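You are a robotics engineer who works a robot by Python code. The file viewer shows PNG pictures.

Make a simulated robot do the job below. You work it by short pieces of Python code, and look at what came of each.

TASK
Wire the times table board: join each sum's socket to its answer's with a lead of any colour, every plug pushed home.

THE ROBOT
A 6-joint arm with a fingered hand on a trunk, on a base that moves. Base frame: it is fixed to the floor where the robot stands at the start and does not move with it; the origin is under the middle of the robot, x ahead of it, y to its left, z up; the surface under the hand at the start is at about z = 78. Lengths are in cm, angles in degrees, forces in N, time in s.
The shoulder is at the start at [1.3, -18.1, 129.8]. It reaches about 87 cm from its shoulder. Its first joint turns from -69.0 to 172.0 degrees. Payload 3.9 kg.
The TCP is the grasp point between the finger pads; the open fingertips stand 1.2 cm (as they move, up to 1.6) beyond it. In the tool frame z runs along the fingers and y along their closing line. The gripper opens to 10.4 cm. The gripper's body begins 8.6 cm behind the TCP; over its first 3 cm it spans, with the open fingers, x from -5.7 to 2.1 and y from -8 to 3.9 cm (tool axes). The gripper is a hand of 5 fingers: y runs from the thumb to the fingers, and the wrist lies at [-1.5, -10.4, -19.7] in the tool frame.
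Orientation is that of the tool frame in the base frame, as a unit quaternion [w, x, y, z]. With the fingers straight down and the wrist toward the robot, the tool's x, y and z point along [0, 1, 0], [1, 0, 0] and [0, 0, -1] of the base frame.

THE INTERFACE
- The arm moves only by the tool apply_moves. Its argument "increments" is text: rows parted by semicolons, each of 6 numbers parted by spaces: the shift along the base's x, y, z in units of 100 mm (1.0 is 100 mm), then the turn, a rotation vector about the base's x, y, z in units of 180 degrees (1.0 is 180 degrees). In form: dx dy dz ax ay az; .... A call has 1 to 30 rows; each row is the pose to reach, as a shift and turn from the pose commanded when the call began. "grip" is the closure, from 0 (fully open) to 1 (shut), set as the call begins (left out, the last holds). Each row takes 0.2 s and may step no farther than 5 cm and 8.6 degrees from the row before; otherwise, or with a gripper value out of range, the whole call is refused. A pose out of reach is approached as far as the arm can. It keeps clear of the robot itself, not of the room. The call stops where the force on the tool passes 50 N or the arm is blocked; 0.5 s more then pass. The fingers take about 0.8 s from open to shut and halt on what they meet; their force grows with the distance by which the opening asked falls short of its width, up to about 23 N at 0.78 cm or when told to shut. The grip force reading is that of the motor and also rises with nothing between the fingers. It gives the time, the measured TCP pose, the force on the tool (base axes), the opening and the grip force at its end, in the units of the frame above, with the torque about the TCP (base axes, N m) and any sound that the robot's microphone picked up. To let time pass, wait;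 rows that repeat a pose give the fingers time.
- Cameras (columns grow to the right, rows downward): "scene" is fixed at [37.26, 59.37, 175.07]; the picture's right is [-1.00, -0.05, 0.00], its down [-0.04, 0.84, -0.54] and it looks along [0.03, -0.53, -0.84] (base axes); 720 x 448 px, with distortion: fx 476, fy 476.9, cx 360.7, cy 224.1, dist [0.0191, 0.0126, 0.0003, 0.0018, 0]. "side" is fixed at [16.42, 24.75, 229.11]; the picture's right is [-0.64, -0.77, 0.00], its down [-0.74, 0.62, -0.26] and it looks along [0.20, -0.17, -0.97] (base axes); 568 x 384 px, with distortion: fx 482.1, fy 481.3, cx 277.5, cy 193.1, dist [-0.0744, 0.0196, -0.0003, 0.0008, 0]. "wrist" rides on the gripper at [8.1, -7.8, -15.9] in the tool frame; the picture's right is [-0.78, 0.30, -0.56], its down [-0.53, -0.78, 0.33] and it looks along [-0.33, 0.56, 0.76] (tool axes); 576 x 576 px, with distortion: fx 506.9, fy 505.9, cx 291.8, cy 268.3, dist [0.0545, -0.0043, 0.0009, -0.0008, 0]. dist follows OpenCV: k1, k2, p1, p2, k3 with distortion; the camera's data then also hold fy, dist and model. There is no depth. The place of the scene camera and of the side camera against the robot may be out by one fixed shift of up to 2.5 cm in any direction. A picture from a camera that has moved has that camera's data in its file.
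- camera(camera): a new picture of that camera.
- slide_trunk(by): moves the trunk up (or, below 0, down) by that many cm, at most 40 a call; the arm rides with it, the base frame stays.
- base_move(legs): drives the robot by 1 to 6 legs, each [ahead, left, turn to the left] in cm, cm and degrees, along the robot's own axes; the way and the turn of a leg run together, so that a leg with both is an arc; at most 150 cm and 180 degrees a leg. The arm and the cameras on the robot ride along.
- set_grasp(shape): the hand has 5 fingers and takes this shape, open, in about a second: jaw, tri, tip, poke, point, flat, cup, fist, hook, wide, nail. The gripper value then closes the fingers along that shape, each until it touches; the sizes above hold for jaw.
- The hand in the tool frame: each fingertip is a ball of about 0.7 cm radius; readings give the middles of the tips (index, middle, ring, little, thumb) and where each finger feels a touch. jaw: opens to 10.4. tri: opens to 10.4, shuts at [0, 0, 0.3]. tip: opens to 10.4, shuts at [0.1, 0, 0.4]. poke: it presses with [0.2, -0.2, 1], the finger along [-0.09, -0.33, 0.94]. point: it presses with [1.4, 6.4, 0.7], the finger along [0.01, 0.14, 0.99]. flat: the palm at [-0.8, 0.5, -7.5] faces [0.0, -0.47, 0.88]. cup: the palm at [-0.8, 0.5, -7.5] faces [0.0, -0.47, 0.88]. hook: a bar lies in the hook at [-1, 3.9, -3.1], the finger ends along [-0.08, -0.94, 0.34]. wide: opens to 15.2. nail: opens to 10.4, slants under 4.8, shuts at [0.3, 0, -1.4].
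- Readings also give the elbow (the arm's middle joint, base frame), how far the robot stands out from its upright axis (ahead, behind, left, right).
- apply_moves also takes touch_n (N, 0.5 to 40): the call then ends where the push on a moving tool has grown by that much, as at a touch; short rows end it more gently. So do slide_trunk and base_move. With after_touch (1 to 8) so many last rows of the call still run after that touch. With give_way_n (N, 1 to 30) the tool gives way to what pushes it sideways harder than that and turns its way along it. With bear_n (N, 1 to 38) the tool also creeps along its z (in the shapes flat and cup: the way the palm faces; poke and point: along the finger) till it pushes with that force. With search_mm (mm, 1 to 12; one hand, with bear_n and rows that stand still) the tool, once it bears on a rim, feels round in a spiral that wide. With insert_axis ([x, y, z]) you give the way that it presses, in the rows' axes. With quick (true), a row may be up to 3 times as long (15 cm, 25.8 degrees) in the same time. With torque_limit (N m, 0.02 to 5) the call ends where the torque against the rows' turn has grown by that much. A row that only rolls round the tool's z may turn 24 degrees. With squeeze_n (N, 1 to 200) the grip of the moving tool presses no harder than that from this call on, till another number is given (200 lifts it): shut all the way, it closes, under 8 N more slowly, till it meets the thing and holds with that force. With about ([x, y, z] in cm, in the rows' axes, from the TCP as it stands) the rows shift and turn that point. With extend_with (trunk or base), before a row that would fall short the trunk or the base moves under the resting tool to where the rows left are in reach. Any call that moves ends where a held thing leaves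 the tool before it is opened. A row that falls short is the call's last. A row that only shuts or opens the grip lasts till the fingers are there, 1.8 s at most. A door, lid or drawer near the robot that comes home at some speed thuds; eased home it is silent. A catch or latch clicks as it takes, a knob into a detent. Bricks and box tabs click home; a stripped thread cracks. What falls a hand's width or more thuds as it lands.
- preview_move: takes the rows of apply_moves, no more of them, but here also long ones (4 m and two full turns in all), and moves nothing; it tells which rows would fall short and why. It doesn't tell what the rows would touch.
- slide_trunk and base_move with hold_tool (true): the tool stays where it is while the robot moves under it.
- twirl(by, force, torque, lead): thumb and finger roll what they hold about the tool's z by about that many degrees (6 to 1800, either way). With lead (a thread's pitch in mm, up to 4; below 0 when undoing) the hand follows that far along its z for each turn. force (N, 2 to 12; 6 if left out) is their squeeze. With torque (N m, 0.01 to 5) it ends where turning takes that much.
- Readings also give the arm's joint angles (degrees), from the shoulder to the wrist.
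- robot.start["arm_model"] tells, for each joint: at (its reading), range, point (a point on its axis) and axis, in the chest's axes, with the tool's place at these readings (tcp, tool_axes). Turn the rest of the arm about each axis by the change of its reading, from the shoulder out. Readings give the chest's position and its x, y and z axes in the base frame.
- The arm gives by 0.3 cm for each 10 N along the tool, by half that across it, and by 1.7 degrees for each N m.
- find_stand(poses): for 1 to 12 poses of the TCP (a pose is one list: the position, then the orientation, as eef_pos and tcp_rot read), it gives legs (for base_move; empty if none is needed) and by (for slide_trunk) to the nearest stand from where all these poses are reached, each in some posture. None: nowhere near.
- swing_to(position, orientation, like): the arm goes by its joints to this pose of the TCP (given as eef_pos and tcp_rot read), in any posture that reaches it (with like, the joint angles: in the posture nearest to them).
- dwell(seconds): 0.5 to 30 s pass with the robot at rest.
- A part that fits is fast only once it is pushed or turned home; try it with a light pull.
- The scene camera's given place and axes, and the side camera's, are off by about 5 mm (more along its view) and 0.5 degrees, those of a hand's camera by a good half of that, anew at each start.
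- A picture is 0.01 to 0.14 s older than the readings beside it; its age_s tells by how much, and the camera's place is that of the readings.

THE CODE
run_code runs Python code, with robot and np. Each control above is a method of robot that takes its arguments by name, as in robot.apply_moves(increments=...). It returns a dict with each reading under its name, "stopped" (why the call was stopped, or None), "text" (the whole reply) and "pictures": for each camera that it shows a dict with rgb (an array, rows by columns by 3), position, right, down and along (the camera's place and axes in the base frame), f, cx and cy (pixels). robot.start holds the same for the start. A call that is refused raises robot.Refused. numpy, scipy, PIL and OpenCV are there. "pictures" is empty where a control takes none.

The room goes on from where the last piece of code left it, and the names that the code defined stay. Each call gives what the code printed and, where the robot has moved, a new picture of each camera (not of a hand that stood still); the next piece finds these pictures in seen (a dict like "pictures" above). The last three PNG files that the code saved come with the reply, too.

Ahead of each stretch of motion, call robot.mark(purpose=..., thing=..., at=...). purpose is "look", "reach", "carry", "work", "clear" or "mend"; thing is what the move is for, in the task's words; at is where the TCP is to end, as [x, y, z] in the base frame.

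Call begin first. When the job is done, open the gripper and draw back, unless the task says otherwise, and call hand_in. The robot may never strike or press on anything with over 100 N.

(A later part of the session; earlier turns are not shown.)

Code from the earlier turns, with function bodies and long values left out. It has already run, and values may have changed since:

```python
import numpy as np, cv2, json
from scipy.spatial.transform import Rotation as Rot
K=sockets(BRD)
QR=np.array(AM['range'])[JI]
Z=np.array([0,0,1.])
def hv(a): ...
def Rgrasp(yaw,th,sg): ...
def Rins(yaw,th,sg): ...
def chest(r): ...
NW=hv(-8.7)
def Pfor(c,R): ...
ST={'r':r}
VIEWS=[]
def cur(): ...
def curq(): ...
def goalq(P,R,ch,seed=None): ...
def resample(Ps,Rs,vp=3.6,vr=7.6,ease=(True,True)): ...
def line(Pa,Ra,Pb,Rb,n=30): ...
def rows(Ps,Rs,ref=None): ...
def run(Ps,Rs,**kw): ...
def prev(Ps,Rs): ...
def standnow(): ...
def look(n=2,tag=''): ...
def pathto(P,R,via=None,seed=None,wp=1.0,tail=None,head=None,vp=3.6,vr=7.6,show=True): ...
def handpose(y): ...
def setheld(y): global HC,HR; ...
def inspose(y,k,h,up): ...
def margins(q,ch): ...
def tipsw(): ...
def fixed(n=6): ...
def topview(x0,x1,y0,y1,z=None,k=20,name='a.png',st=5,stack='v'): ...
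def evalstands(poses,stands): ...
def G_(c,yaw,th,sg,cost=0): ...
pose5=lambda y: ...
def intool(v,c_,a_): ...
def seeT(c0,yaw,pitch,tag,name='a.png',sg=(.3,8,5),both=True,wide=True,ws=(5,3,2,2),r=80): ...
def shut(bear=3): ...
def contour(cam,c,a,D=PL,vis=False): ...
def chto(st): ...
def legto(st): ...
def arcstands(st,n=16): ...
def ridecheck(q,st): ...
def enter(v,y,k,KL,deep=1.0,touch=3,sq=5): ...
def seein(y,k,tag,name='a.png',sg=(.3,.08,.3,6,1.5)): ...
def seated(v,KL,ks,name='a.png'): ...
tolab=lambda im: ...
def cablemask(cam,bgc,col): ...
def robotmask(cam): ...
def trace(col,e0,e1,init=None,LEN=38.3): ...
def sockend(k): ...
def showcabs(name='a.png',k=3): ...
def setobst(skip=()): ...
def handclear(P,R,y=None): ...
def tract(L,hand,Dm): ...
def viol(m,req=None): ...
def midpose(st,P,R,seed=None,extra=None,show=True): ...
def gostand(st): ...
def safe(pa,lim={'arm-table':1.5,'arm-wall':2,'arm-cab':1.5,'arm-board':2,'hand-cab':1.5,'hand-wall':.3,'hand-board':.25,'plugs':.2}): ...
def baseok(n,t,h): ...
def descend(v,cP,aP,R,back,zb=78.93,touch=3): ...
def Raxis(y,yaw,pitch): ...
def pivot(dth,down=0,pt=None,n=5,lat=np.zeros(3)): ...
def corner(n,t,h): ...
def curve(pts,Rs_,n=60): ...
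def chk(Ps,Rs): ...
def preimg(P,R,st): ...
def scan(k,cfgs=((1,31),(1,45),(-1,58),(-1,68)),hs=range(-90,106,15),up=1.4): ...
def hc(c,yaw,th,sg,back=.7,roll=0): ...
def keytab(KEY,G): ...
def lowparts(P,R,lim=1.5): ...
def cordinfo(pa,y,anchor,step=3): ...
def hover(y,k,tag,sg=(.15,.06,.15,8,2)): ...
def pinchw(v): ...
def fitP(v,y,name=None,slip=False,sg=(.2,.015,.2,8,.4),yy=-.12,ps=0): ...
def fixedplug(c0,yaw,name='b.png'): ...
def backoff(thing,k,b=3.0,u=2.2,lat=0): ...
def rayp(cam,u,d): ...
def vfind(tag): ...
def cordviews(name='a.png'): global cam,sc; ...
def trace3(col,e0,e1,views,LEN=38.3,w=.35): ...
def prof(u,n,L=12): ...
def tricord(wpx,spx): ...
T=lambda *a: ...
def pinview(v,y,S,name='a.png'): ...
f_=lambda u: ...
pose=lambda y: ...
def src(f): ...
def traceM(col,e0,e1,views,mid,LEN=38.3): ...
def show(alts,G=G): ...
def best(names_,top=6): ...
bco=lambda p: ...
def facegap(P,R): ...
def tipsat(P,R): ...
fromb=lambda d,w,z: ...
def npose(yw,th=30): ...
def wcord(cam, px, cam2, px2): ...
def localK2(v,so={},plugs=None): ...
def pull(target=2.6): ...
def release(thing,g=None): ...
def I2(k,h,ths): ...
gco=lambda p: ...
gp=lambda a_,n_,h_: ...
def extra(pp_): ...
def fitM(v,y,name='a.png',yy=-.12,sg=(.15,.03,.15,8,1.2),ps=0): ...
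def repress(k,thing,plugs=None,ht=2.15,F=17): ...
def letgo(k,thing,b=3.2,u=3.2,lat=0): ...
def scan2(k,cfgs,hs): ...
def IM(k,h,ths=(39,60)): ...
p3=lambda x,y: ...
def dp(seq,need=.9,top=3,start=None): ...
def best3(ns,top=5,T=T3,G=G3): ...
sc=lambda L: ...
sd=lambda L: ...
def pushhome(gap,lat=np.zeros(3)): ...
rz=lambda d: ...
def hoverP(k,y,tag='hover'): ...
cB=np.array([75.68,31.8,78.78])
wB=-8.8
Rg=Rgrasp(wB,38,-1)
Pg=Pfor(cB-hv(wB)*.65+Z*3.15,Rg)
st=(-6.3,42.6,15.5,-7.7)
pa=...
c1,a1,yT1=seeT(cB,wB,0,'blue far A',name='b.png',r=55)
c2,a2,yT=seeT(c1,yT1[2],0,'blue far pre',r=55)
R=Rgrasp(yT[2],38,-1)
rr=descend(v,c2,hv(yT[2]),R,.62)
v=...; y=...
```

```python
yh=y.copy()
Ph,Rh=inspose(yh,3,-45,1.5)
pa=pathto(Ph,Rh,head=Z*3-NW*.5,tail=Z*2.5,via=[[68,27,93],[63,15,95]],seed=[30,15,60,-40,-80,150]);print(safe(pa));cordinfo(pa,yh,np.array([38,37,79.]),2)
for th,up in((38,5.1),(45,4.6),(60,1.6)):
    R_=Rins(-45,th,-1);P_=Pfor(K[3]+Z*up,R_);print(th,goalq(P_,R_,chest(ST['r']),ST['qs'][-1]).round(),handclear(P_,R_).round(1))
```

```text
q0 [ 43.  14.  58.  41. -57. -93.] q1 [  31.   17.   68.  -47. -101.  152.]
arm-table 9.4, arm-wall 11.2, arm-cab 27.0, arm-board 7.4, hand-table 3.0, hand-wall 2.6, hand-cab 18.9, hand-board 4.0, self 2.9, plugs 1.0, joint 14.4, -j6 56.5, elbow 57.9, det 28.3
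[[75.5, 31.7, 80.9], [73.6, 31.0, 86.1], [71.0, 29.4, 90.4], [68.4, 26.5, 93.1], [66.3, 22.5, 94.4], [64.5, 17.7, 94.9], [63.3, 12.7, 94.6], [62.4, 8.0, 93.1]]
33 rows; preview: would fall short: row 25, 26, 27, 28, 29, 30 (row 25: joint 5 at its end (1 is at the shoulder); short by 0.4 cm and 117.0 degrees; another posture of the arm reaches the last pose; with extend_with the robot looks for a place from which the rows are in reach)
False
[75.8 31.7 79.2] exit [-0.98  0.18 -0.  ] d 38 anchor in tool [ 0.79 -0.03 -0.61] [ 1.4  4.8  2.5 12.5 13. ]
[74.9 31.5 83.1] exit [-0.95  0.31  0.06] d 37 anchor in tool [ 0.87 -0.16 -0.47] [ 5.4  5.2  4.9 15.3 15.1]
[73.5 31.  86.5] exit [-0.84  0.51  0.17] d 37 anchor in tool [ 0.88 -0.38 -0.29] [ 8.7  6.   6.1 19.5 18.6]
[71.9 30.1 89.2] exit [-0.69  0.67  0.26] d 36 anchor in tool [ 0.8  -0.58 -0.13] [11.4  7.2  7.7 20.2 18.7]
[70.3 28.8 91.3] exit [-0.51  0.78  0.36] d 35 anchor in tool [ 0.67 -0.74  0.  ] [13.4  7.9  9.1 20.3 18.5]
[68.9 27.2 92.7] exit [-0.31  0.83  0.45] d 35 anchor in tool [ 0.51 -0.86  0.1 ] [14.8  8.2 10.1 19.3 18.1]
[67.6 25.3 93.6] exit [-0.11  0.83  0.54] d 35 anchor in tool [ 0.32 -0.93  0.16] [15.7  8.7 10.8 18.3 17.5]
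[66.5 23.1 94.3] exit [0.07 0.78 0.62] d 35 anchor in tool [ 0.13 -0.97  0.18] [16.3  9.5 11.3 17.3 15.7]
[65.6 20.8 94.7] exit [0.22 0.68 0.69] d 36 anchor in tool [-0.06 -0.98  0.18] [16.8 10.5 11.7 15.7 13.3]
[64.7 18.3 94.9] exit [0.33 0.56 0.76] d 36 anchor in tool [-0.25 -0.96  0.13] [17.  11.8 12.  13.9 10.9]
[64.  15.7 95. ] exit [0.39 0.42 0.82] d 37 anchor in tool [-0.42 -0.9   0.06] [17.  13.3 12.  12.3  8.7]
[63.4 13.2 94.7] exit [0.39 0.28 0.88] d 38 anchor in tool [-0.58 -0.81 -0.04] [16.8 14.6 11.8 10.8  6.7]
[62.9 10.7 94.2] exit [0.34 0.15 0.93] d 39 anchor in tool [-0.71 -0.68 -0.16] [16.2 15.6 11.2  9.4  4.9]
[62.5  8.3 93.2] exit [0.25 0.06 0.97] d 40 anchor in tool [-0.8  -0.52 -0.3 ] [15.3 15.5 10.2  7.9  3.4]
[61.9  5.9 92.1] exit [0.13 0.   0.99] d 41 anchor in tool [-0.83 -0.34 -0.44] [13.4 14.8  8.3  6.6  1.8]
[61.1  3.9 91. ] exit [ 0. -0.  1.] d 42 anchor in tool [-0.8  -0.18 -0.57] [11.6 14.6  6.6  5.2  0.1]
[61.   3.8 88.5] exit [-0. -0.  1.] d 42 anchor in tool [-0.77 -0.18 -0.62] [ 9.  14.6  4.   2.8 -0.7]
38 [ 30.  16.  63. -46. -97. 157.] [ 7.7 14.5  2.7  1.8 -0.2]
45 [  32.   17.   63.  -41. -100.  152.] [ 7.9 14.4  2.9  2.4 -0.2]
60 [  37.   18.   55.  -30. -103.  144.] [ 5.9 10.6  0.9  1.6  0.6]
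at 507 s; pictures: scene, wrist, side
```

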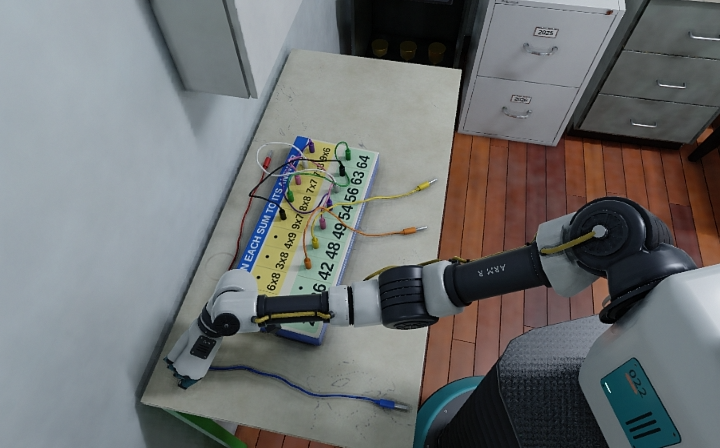

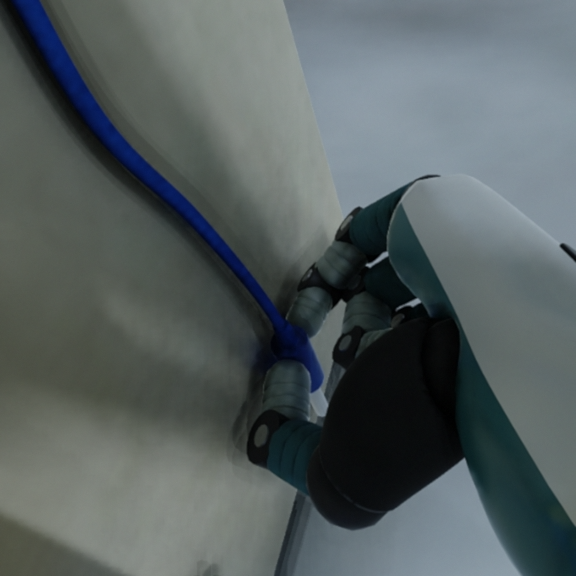

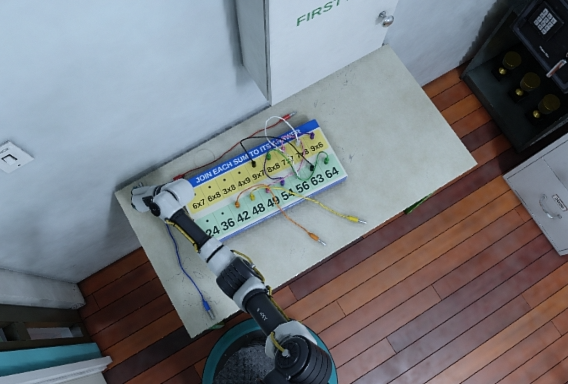

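```python
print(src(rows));print(QR.tolist())
for c,w in(((44,30.2),135),((54,35),170),((57,32),120),((58,32),165),((58,32),140),((60,33),110)):
    print(c,w,[(th,hc(np.array([*c,78.8]),w,th,1)[2].round(1)) for th in(30,20,10)],[round(float(evalstands(G_(np.array([*c,78.8]),w,30,1)[2],np.array([standnow()]))[0].min()),1)])
Pa,Ra=cur();ch=chest(ST['r'])
for pit in(0,15,30):
  for yw in(0,-20):
    R1=rz(yw)@Rot.from_rotvec(-hv(81)*np.radians(pit)).as_matrix()@Ra;P1=np.array([74.5,28,108.])
    q=goalq(P1,R1,ch,curq());print(pit,yw,q.round(),margins(q[None],ch)[0].round(1),(-R1@handpose(y)[1]).round(2))
```

```text
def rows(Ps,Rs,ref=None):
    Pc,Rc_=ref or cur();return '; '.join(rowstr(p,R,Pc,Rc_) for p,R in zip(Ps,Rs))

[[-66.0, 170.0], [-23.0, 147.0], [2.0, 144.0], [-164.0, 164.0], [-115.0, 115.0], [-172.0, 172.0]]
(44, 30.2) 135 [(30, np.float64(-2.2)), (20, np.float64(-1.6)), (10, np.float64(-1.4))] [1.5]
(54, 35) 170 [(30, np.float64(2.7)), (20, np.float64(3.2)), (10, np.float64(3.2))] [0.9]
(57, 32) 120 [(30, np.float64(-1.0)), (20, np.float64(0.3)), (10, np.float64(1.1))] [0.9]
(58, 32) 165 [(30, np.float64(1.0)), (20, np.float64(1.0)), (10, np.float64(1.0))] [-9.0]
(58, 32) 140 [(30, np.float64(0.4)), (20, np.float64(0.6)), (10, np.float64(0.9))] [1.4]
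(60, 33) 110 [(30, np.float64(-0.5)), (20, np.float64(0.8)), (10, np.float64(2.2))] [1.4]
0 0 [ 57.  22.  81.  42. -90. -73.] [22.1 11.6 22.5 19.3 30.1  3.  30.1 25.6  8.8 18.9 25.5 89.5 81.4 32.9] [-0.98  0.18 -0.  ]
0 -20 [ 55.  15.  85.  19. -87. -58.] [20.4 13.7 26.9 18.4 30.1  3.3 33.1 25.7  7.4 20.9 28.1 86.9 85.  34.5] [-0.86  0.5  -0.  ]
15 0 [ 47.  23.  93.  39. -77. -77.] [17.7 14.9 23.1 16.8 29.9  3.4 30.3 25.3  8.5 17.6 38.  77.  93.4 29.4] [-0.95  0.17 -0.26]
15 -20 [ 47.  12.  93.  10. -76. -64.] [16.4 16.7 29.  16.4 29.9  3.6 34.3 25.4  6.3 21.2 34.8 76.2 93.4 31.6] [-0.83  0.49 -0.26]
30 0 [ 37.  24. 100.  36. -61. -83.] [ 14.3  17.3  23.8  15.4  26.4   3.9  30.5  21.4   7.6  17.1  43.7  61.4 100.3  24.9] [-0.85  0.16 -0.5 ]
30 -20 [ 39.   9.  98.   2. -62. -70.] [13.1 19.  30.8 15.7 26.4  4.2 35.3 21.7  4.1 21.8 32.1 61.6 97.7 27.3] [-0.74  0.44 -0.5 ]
at 507 s; pictures: none, as the robot has not moved
```

```python
R1=rz(-10)@Rot.from_rotvec(-hv(81)*np.radians(20)).as_matrix()@Ra;P1=np.array([74.2,28.3,107.])
from scipy.spatial.transform import Slerp
sl=Slerp([0,1],Rot.from_matrix([Ra,R1]))
Ps,Rs=curve([Pa,Pa+Z*2.5-NW*.2,[74.8,29.8,90],P1],[Ra,Ra,sl(.35).as_matrix(),R1]);pa=resample(Ps,Rs,vp=2.2);chk(*pa)
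if 'every' in prev(*pa):
    robot.mark(purpose='carry',thing='blue lead: lift it so its other plug slides beside the board, on the way to 4x9',at=P1.round(1).tolist())
    rr=run(*pa);fixed();topview(35,85,0,50,k=18,stack='h',name='c.png')
    v=look(2,'blue high');t_=ST['r']['touch'];y=fitM(v,y,'a.png',yy=(t_[0][1]+t_[4][1])/2)
```

```text
arm-table 10.1, arm-wall 10.8, arm-cab 25.6, arm-board 5.2, hand-table 0.7, hand-wall 2.2, hand-cab 32.4, hand-board 2.0, self 5.5, plugs 11.1, joint 36.5, -j6 52.7, elbow 50.5, det 24.2
hand [ 0.9   4.68  2.02 12.46 13.01] q end [ 42.  17.  98.  22. -71. -72.]
16 rows; preview: every row is in reach
t 510.5 stop None P [74.18, 28.23, 106.93] F [-0.2, 0.1, -0.4] T [-0.01, 0.0, -0.02] w 1.01 3.4 q [ 42.  16.  98.  21. -72. -72.]
    touch : [[0.31, 0.61, -1.28], None, None, None, [0.29, -0.75, -1.37]]
    joints allow a turn about the tool's z of : [220.0, -110.0]
    stops so far : 1
in hand [ -0.18  -0.08  -1.   147.9   -0.11] (37, 0.47, 25.2) tip [-3.87 -0.09  1.32]
at 512 s; pictures: scene, wrist, side, c.png, a.png
```

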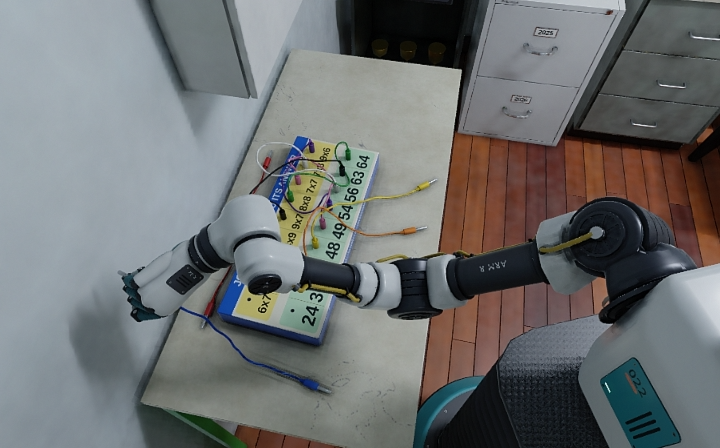

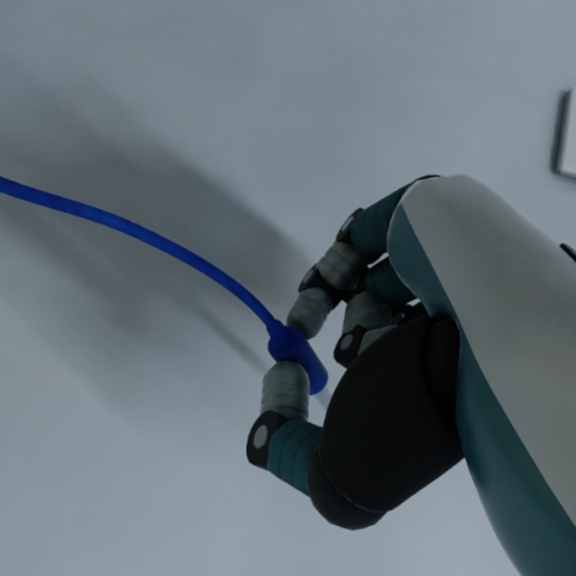

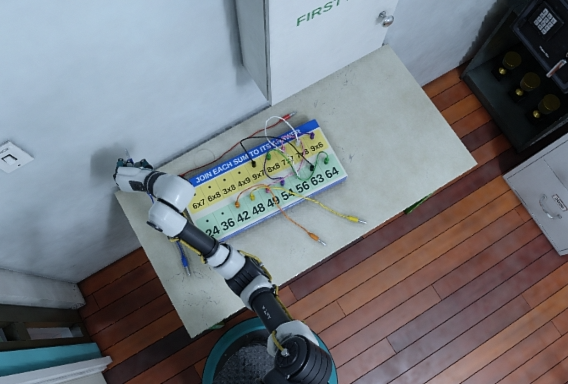

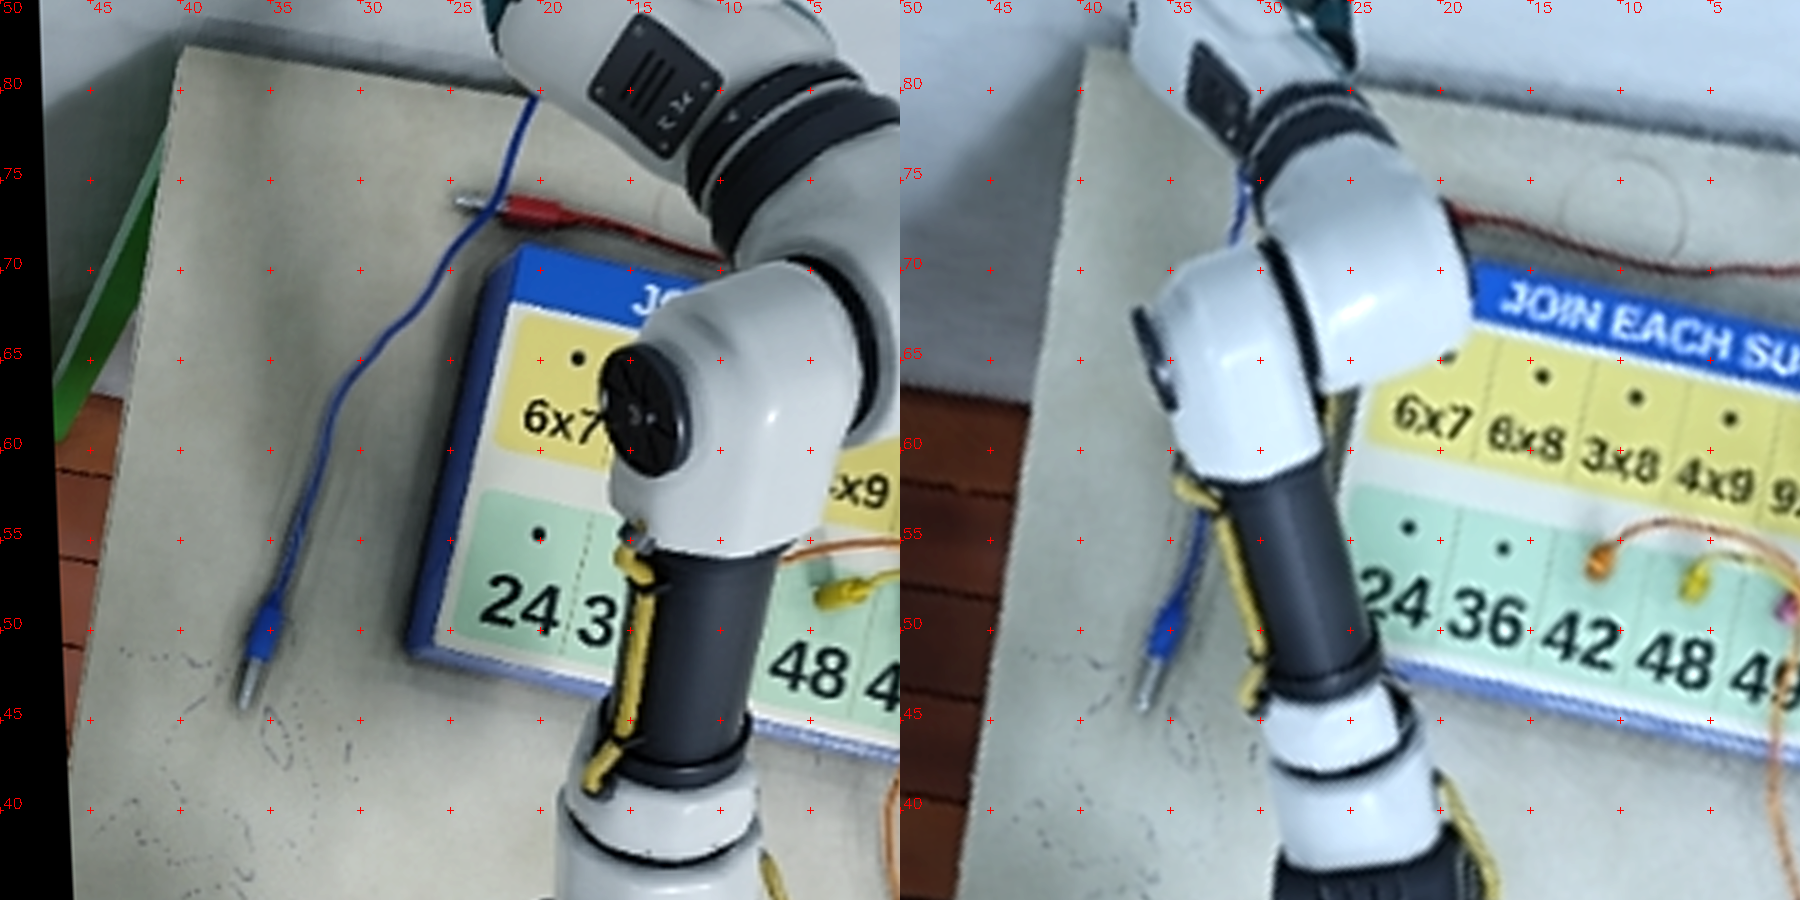

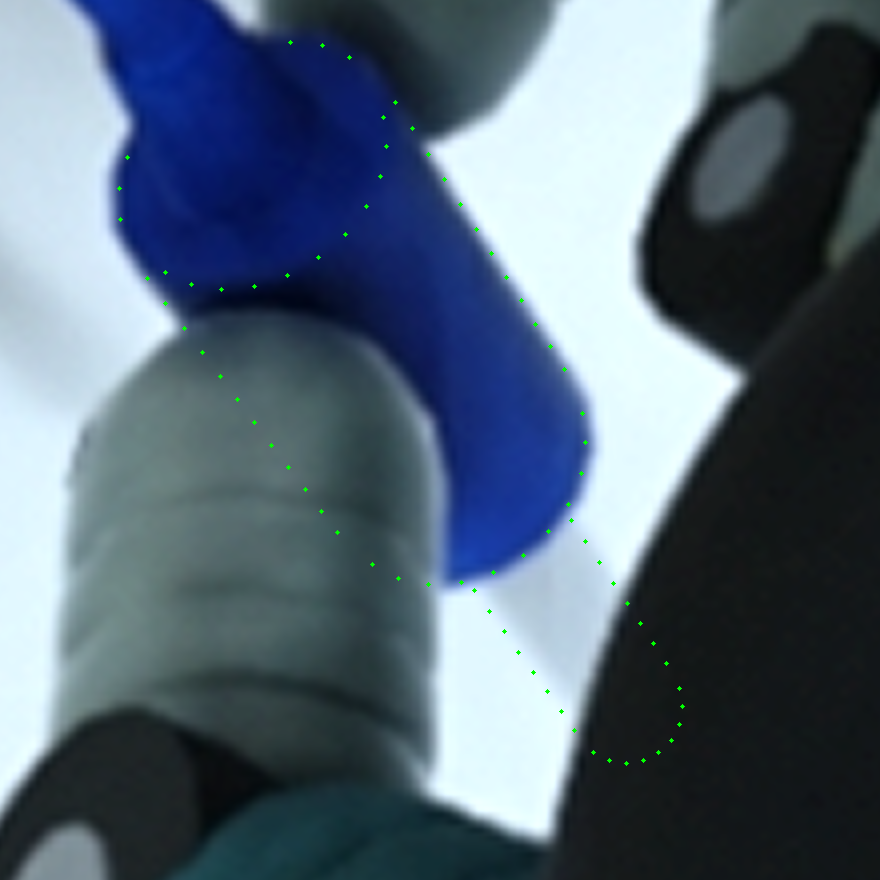

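```python
setheld(y);bn=fixedplug([49.8,35.4,78.8],163);cbn=np.mean([a[0] for a in bn],0);wbn=np.mean([a[1] for a in bn])
ex=lambda f,rho=4:rho*(f-np.sin(f))+1.3*(1-np.cos(f))
def need(E,e,B,w,det=0,wig=1.0):
    d=B-E;L=np.linalg.norm(d);return L+ex(np.arccos(np.clip(e@d/L,-1,1)))+ex(np.arccos(np.clip(hv(w)@d/L,-1,1)))+wig+det
def dragsim(pa,y,c,w,det=1.5,show=3):
    c_,a_=handpose(y);B=c-hv(w)*1.35;n=len(pa[0])
    for i,(p,R) in enumerate(zip(*pa)):
        E=p+R@(c_-a_*1.35);e=-R@a_
        for it in range(400):
            dt=R.T@(B-E);dt/=np.linalg.norm(dt);dd=det*np.clip(-dt[2]/.4,0,1)*(dt[0]<0)
            if need(E,e,B,w,dd)<=38.3:break
            u=(E+e*3-B);u[2]=0
            if np.linalg.norm(u)<4:break
            T=B+hv(w)*3.5;B=B+u/np.linalg.norm(u)*.1;w=np.degrees(np.arctan2(*(T-B)[1::-1]))
        if i%show==0 or i==n-1:print(p.round(1),'exit',e.round(2),'need %.1f'%need(E,e,B,w,dd),'plug',(B+hv(w)*1.35)[:2].round(1),'yaw %.0f'%w,'anchor in tool',dt.round(2),handclear(p,R).round(1))
    return B+hv(w)*1.35,w
Pa,Ra=cur();c_,a_=handpose(y);print(need(Pa+Ra@(c_-a_*1.35),-Ra@a_,cbn-hv(wbn)*1.35,wbn))
yh=y.copy();yh[3]=180-38
Ph,Rh=inspose(yh,3,-42,1.0)
for via in([[72,28,108],[68,21,100]],[[72.5,29,110],[69,24,104],[64,13,94]]):
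    pa=pathto(Ph,Rh,tail=Z*1.2,via=via,wp=3,seed=[30,15,60,-40,-80,150]);c,w=dragsim(pa,y,cbn,wbn);print([(th,hc(c,w,th,1)[2].round(1)) for th in(30,20,10)])
```

```text
scene [49.82 35.32 78.78] 163.1 (70, 0.24, 61.9)
side [49.79 35.26 78.78] 161.0 (70, 0.26, 57.3)
38.00954113728836
q0 [ 42.  17.  98.  22. -71. -72.] q1 [ 29.  17.  69. -46. -97. 152.]
arm-table 9.1, arm-wall 17.3, arm-cab 26.7, arm-board 6.1, hand-table 7.2, hand-wall 4.1, hand-cab 20.1, hand-board 2.2, self 3.0, plugs 0.3, joint 17.7, -j6 70.8, elbow 69.4, det 24.9
[[74.2, 28.2, 106.9], [71.2, 27.3, 107.5], [69.5, 24.7, 104.1], [68.1, 21.5, 100.6], [66.7, 18.2, 97.7], [65.2, 14.8, 95.2], [63.8, 11.4, 93.0], [62.5, 7.7, 90.9]]
[ 73.8  28.3 107.3] exit [-0.83  0.35 -0.43] need 38.2 plug [49.8 35.3] yaw 162 anchor in tool [ 0.99 -0.09 -0.08] [29.1  7.6 24.1 25.2 22.6]
[ 71.5  27.5 107.6] exit [-0.72  0.64 -0.27] need 38.0 plug [50.  35.2] yaw 162 anchor in tool [ 0.92 -0.37  0.11] [29.1  8.8 24.2 28.4 26. ]
[ 69.8  25.4 104.9] exit [-0.51  0.86 -0.05] need 36.5 plug [50.  35.2] yaw 162 anchor in tool [ 0.77 -0.59  0.25] [26.2  9.  21.2 24.7 22.5]
[ 68.5  22.6 101.7] exit [-0.22  0.96  0.18] need 35.2 plug [50.  35.2] yaw 162 anchor in tool [ 0.56 -0.76  0.32] [22.9  8.7 17.9 21.1 19. ]
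[67.4 19.7 98.9] exit [0.08 0.92 0.39] need 35.0 plug [50.  35.2] yaw 162 anchor in tool [ 0.32 -0.89  0.33] [20.2  9.  15.1 18.  16.2]
[66.1 16.8 96.6] exit [0.32 0.75 0.57] need 35.7 plug [50.  35.2] yaw 162 anchor in tool [ 0.05 -0.96  0.28] [17.9 10.4 12.9 15.5 12.7]
[64.8 13.8 94.6] exit [0.45 0.51 0.73] need 37.1 plug [50.  35.2] yaw 162 anchor in tool [-0.22 -0.96  0.19] [16.1 12.6 11.1 12.1  8.4]
[63.6 10.8 92.7] exit [0.44 0.25 0.86] need 38.3 plug [50.4 34.8] yaw 155 anchor in tool [-0.48 -0.87  0.04] [14.5 14.7  9.5  8.7  4.8]
[62.5  7.6 90.9] exit [0.31 0.04 0.95] need 38.3 plug [51.7 33. ] yaw 136 anchor in tool [-0.69 -0.71 -0.13] [12.6 15.3  7.6  6.   1.7]
[61.3  4.3 89.4] exit [ 0.11 -0.06  0.99] need 38.3 plug [52.7 31. ] yaw 124 anchor in tool [-0.8  -0.52 -0.31] [10.1 14.8  5.1  3.9 -0.6]
[61.1  3.8 88. ] exit [ 0.08 -0.07  0.99] need 37.7 plug [52.8 30.8] yaw 123 anchor in tool [-0.78 -0.5  -0.38] [ 8.5 14.8  3.5  2.5 -0.6]
[(30, np.float64(-1.7)), (20, np.float64(-1.4)), (10, np.float64(-1.0))]
q0 [ 42.  17.  98.  22. -71. -72.] q1 [ 29.  17.  69. -46. -97. 152.]
arm-table 9.2, arm-wall 17.3, arm-cab 26.7, arm-board 6.1, hand-table 7.2, hand-wall 4.1, hand-cab 20.2, hand-board 2.2, self 3.0, plugs 0.3, joint 17.7, -j6 71.1, elbow 69.4, det 25.3
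[[74.2, 28.2, 106.9], [72.0, 28.6, 109.6], [69.9, 25.8, 106.1], [68.1, 22.5, 102.4], [66.6, 19.1, 99.1], [65.1, 15.7, 96.1], [63.7, 12.0, 93.3], [62.4, 8.0, 91.1]]
[ 74.   28.5 107.7] exit [-0.83  0.35 -0.43] need 38.3 plug [50.3 35.2] yaw 163 anchor in tool [ 0.99 -0.09 -0.07] [29.3  7.5 24.3 25.5 22.9]
[ 72.3  28.8 109.8] exit [-0.73  0.62 -0.29] need 38.3 plug [54.8 34.2] yaw 167 anchor in tool [ 0.9  -0.37  0.23] [31.1  8.3 26.2 30.2 27.9]
[ 70.5  26.7 107.3] exit [-0.54  0.84 -0.06] need 36.9 plug [54.8 34.2] yaw 167 anchor in tool [ 0.74 -0.56  0.38] [28.4  8.7 23.4 27.3 24.9]
[ 68.9  24.  103.9] exit [-0.26  0.95  0.17] need 35.1 plug [54.8 34.2] yaw 167 anchor in tool [ 0.56 -0.68  0.47] [25.   8.7 20.  23.3 21.1]
[ 67.5  21.1 101. ] exit [0.03 0.92 0.39] need 34.3 plug [54.8 34.2] yaw 167 anchor in tool [ 0.36 -0.79  0.5 ] [22.2  9.1 17.2 20.  18. ]
[66.2 18.2 98.3] exit [0.27 0.78 0.57] need 34.2 plug [54.8 34.2] yaw 167 anchor in tool [ 0.15 -0.87  0.46] [19.6 10.3 14.6 17.1 14.4]
[64.9 15.3 95.7] exit [0.43 0.55 0.72] need 35.0 plug [54.8 34.2] yaw 167 anchor in tool [-0.09 -0.92  0.37] [17.3 12.4 12.3 13.5  9.8]
[63.7 12.2 93.5] exit [0.46 0.3  0.84] need 36.6 plug [54.8 34.2] yaw 167 anchor in tool [-0.33 -0.92  0.22] [15.3 14.4 10.3  9.7  5.8]
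[62.7  8.9 91.5] exit [0.36 0.08 0.93] need 38.3 plug [54.9 34. ] yaw 163 anchor in tool [-0.56 -0.83  0.01] [13.6 15.5  8.6  6.6  2.7]
[61.6  5.3 89.8] exit [ 0.17 -0.05  0.98] need 38.3 plug [55.7 32.3] yaw 136 anchor in tool [-0.72 -0.66 -0.2 ] [10.8 15.   5.8  4.7 -0.2]
[61.1  3.8 88. ] exit [ 0.08 -0.07  0.99] need 37.7 plug [56.  31.5] yaw 129 anchor in tool [-0.74 -0.59 -0.32] [ 8.5 14.8  3.5  2.5 -0.6]
[(30, np.float64(-0.7)), (20, np.float64(-0.2)), (10, np.float64(0.2))]
at 512 s; pictures: none, as the robot has not moved
```

```python
for via in([[73.5,30,112],[70,25,105],[64,13,94]],[[74,31,113.5],[70.5,25.5,105.5],[64,13,94]],[[74.5,33,113],[71,26,105.5],[64,13,94]]):
    pa=pathto(Ph,Rh,tail=Z*1.0,via=via,wp=4,seed=[30,15,60,-40,-80,150]);c,w=dragsim(pa,y,cbn,wbn,show=4);print([(th,hc(c,w,th,1)[2].round(1)) for th in(30,20,10)])
```

```text
q0 [ 42.  17.  98.  22. -71. -72.] q1 [ 28.  17.  69. -46. -97. 152.]
arm-table 9.3, arm-wall 17.3, arm-cab 26.7, arm-board 5.9, hand-table 7.0, hand-wall 4.1, hand-cab 20.4, hand-board 2.0, self 2.9, plugs 0.2, joint 17.9, -j6 70.4, elbow 69.2, det 27.2
[[74.2, 28.2, 106.9], [73.4, 29.9, 111.8], [71.6, 27.7, 108.5], [69.5, 24.2, 104.1], [67.5, 20.5, 100.2], [65.6, 16.8, 96.9], [64.0, 12.8, 93.9], [62.5, 8.4, 91.2]]
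[ 74.2  28.6 107.9] exit [-0.83  0.34 -0.43] need 38.3 plug [50.9 35. ] yaw 163 anchor in tool [ 0.99 -0.1  -0.06] [29.5  7.3 24.5 25.6 23. ]
[ 73.2  29.7 111.6] exit [-0.69  0.69 -0.22] need 39.4 plug [64.4 33.1] yaw 175 anchor in tool [ 0.77 -0.4   0.5 ] [32.6  7.3 27.9 32.9 30.4]
[ 71.   26.7 107.2] exit [-0.39  0.91  0.12] need 37.1 plug [64.4 33.1] yaw 175 anchor in tool [ 0.53 -0.51  0.68] [28.2  7.5 23.3 27.7 25.5]
[ 68.7  22.7 102.5] exit [0.   0.91 0.41] need 34.8 plug [64.4 33.1] yaw 175 anchor in tool [ 0.37 -0.56  0.74] [23.7  8.2 18.7 22.4 20.4]
[66.5 18.5 98.4] exit [0.32 0.7  0.64] need 34.0 plug [64.4 33.1] yaw 175 anchor in tool [ 0.22 -0.69  0.69] [20.  10.3 14.9 17.8 14.5]
[64.6 14.2 94.9] exit [0.46 0.36 0.81] need 35.4 plug [64.4 33.1] yaw 175 anchor in tool [-0.01 -0.84  0.54] [16.8 13.4 11.8 11.8  8.1]
[62.8  9.5 91.8] exit [0.37 0.07 0.93] need 38.3 plug [64.4 33. ] yaw 173 anchor in tool [-0.32 -0.91  0.25] [13.9 15.5  8.9  6.8  3.1]
[61.3  4.5 89.3] exit [ 0.11 -0.06  0.99] need 38.2 plug [64.4 31.5] yaw 139 anchor in tool [-0.59 -0.8  -0.08] [10.  14.9  5.   3.8 -0.6]
[61.1  3.8 88. ] exit [ 0.08 -0.07  0.99] need 37.8 plug [64.4 31.3] yaw 135 anchor in tool [-0.6  -0.79 -0.14] [ 8.5 14.8  3.5  2.5 -0.6]
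[(30, np.float64(0.5)), (20, np.float64(1.4)), (10, np.float64(1.7))]
q0 [ 42.  17.  98.  22. -71. -72.] q1 [ 28.  17.  69. -46. -97. 152.]
arm-table 9.4, arm-wall 17.3, arm-cab 26.7, arm-board 5.9, hand-table 7.0, hand-wall 4.1, hand-cab 20.6, hand-board 2.0, self 2.9, plugs 0.2, joint 17.9, -j6 70.2, elbow 69.2, det 28.5
[[74.2, 28.2, 106.9], [74.0, 30.8, 113.1], [72.8, 29.3, 110.8], [70.7, 25.7, 105.9], [68.3, 21.6, 101.2], [66.1, 17.7, 97.6], [64.3, 13.5, 94.4], [62.6, 8.7, 91.4]]
[ 74.3  28.7 108. ] exit [-0.83  0.34 -0.43] need 38.3 plug [51.1 35. ] yaw 163 anchor in tool [ 0.99 -0.1  -0.05] [29.5  7.2 24.5 25.7 23.1]
[ 73.9  30.8 113.1] exit [-0.7   0.68 -0.22] need 41.0 plug [64.9 33.2] yaw 175 anchor in tool [ 0.74 -0.44  0.51] [34.   6.9 29.5 34.5 32.1]
[ 72.2  28.3 109.4] exit [-0.41  0.9   0.13] need 39.3 plug [64.9 33.2] yaw 175 anchor in tool [ 0.47 -0.56  0.68] [30.2  6.8 25.5 30.5 28.2]
[ 69.7  24.  103.9] exit [-0.02  0.9   0.43] need 36.2 plug [64.9 33.2] yaw 175 anchor in tool [ 0.3  -0.58  0.76] [25.1  7.5 20.1 24.5 22.5]
[67.1 19.5 99.3] exit [0.32 0.69 0.65] need 34.7 plug [64.9 33.2] yaw 175 anchor in tool [ 0.18 -0.66  0.73] [20.9  9.8 15.8 19.  15.8]
[65.  15.1 95.6] exit [0.46 0.35 0.82] need 35.7 plug [64.9 33.2] yaw 175 anchor in tool [-0.03 -0.81  0.58] [17.6 13.  12.6 12.6  9.1]
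[63.   9.9 92.1] exit [0.37 0.06 0.93] need 38.2 plug [64.9 33. ] yaw 172 anchor in tool [-0.32 -0.9   0.28] [14.2 15.4  9.2  7.1  3.6]
[61.3  4.5 89.3] exit [ 0.12 -0.06  0.99] need 38.2 plug [64.9 31.6] yaw 138 anchor in tool [-0.58 -0.81 -0.07] [10.  14.9  5.   3.8 -0.6]
[61.1  3.8 88. ] exit [ 0.08 -0.07  0.99] need 37.7 plug [64.9 31.3] yaw 132 anchor in tool [-0.59 -0.8  -0.13] [ 8.5 14.8  3.5  2.5 -0.6]
[(30, np.float64(0.4)), (20, np.float64(1.5)), (10, np.float64(1.8))]
q0 [ 42.  17.  98.  22. -71. -72.] q1 [ 28.  17.  69. -46. -97. 152.]
arm-table 9.5, arm-wall 17.3, arm-cab 26.7, arm-board 5.9, hand-table 7.0, hand-wall 4.1, hand-cab 20.6, hand-board 2.0, self 2.9, plugs 0.2, joint 17.9, -j6 69.4, elbow 69.2, det 28.5
[[74.2, 28.2, 106.9], [74.5, 32.6, 112.6], [73.5, 31.0, 110.8], [71.4, 26.7, 106.2], [68.8, 22.0, 101.7], [66.5, 18.0, 98.0], [64.5, 13.8, 94.6], [62.6, 8.8, 91.5]]
[ 74.3  29.  107.8] exit [-0.84  0.34 -0.43] need 38.3 plug [50.7 35.1] yaw 163 anchor in tool [ 0.99 -0.11 -0.06] [29.4  7.3 24.4 25.7 23.1]
[ 74.4  32.7 112.7] exit [-0.72  0.67 -0.2 ] need 40.6 plug [65.4 34.4] yaw -176 anchor in tool [ 0.73 -0.45  0.52] [33.6  6.8 29.5 35.2 32.8]
[ 72.9  29.8 109.5] exit [-0.43  0.89  0.14] need 39.6 plug [65.4 34.4] yaw -176 anchor in tool [ 0.46 -0.56  0.69] [30.3  6.4 25.9 31.7 29.5]
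[ 70.3  24.7 104.2] exit [-0.02  0.9   0.43] need 36.8 plug [65.5 34.4] yaw -176 anchor in tool [ 0.32 -0.58  0.75] [25.4  7.  20.4 25.3 23.4]
[67.5 19.8 99.6] exit [0.31 0.69 0.65] need 35.8 plug [65.5 34.4] yaw -176 anchor in tool [ 0.21 -0.67  0.71] [21.2  9.5 16.2 19.6 16.4]
[65.2 15.5 95.8] exit [0.46 0.35 0.82] need 37.1 plug [65.5 34.4] yaw -176 anchor in tool [-0.01 -0.82  0.58] [17.9 12.9 12.8 13.   9.5]
[63.1 10.2 92.2] exit [0.37 0.05 0.93] need 38.2 plug [65.5 33.7] yaw 166 anchor in tool [-0.3  -0.91  0.29] [14.4 15.4  9.3  7.3  3.8]
[61.3  4.5 89.3] exit [ 0.12 -0.06  0.99] need 38.2 plug [65.5 32. ] yaw 130 anchor in tool [-0.57 -0.82 -0.06] [10.  14.9  5.   3.8 -0.6]
[61.1  3.8 88. ] exit [ 0.08 -0.07  0.99] need 37.7 plug [65.5 31.7] yaw 125 anchor in tool [-0.58 -0.8  -0.13] [ 8.5 14.8  3.5  2.5 -0.6]
[(30, np.float64(0.2)), (20, np.float64(1.6)), (10, np.float64(2.5))]
at 512 s; pictures: none, as the robot has not moved
```

```python
pa=pathto(Ph,Rh,tail=Z*1.0,via=[[73.5,30,112],[70,25,105],[64,13,94]],wp=4,seed=[30,15,60,-40,-80,150],show=False)
i=pa[0][:,2].argmax();Pc,Rc_=pa[0][i].copy(),pa[1][i];Pc=np.array([73.6,29.9,111.3]);print(i,Pc)
pb=resample(*line(*cur(),Pc,Rc_),vp=1.0,vr=5);chk(*pb);dragsim(pb,y,cbn,wbn,show=2)
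if 'every' in prev(*pb):
    rr=run(*pb);fixed();topview(35,85,0,50,k=18,stack='h',name='c.png')
```

```text
3 [ 73.6  29.9 111.3]
arm-table 14.8, arm-wall 17.4, arm-cab 26.8, arm-board 15.6, hand-table 29.0, hand-wall 4.2, hand-cab 32.8, hand-board 23.9, self 6.0, plugs 19.2, joint 35.0, -j6 69.8, elbow 98.0, det 27.7
hand [28.96  7.32 23.94 24.94 22.33] q end [ 44.  12. 100.  11. -70. -49.]
[ 74.1  28.3 107.2] exit [-0.84  0.33 -0.43] need 38.2 plug [49.8 35.3] yaw 162 anchor in tool [ 0.99 -0.07 -0.09] [29.   7.3 23.9 24.9 22.3]
[ 74.   28.8 108.5] exit [-0.81  0.43 -0.4 ] need 38.3 plug [52.  34.7] yaw 165 anchor in tool [ 0.98 -0.19  0.02] [30.1  7.3 25.2 26.9 24.4]
[ 73.8  29.4 110.1] exit [-0.77  0.53 -0.35] need 38.3 plug [56.3 33.9] yaw 169 anchor in tool [ 0.93 -0.31  0.19] [31.5  7.3 26.8 29.4 27. ]
[ 73.6  29.8 111.1] exit [-0.74  0.6  -0.31] need 38.4 plug [64.4 33. ] yaw 174 anchor in tool [ 0.84 -0.32  0.44] [32.3  7.3 27.6 31.1 28.7]
[ 73.6  29.9 111.3] exit [-0.74  0.61 -0.3 ] need 38.6 plug [64.4 33. ] yaw 174 anchor in tool [ 0.83 -0.33  0.45] [32.5  7.3 27.8 31.4 29.1]
8 rows; preview: every row is in reach
t 513.5 stop None P [73.63, 29.93, 111.26] F [0.2, -0.3, -0.1] T [0.01, 0.03, -0.02] w 1.01 3.1 q [ 45.  11. 100.  11. -70. -49.]
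    touch : [[0.37, 0.6, -1.19], None, None, None, [0.28, -0.82, -1.42]]
    joints allow a turn about the tool's z of : [200.0, -130.0]
    stops so far : 1
at 514 s; pictures: scene, wrist, side, c.png
```

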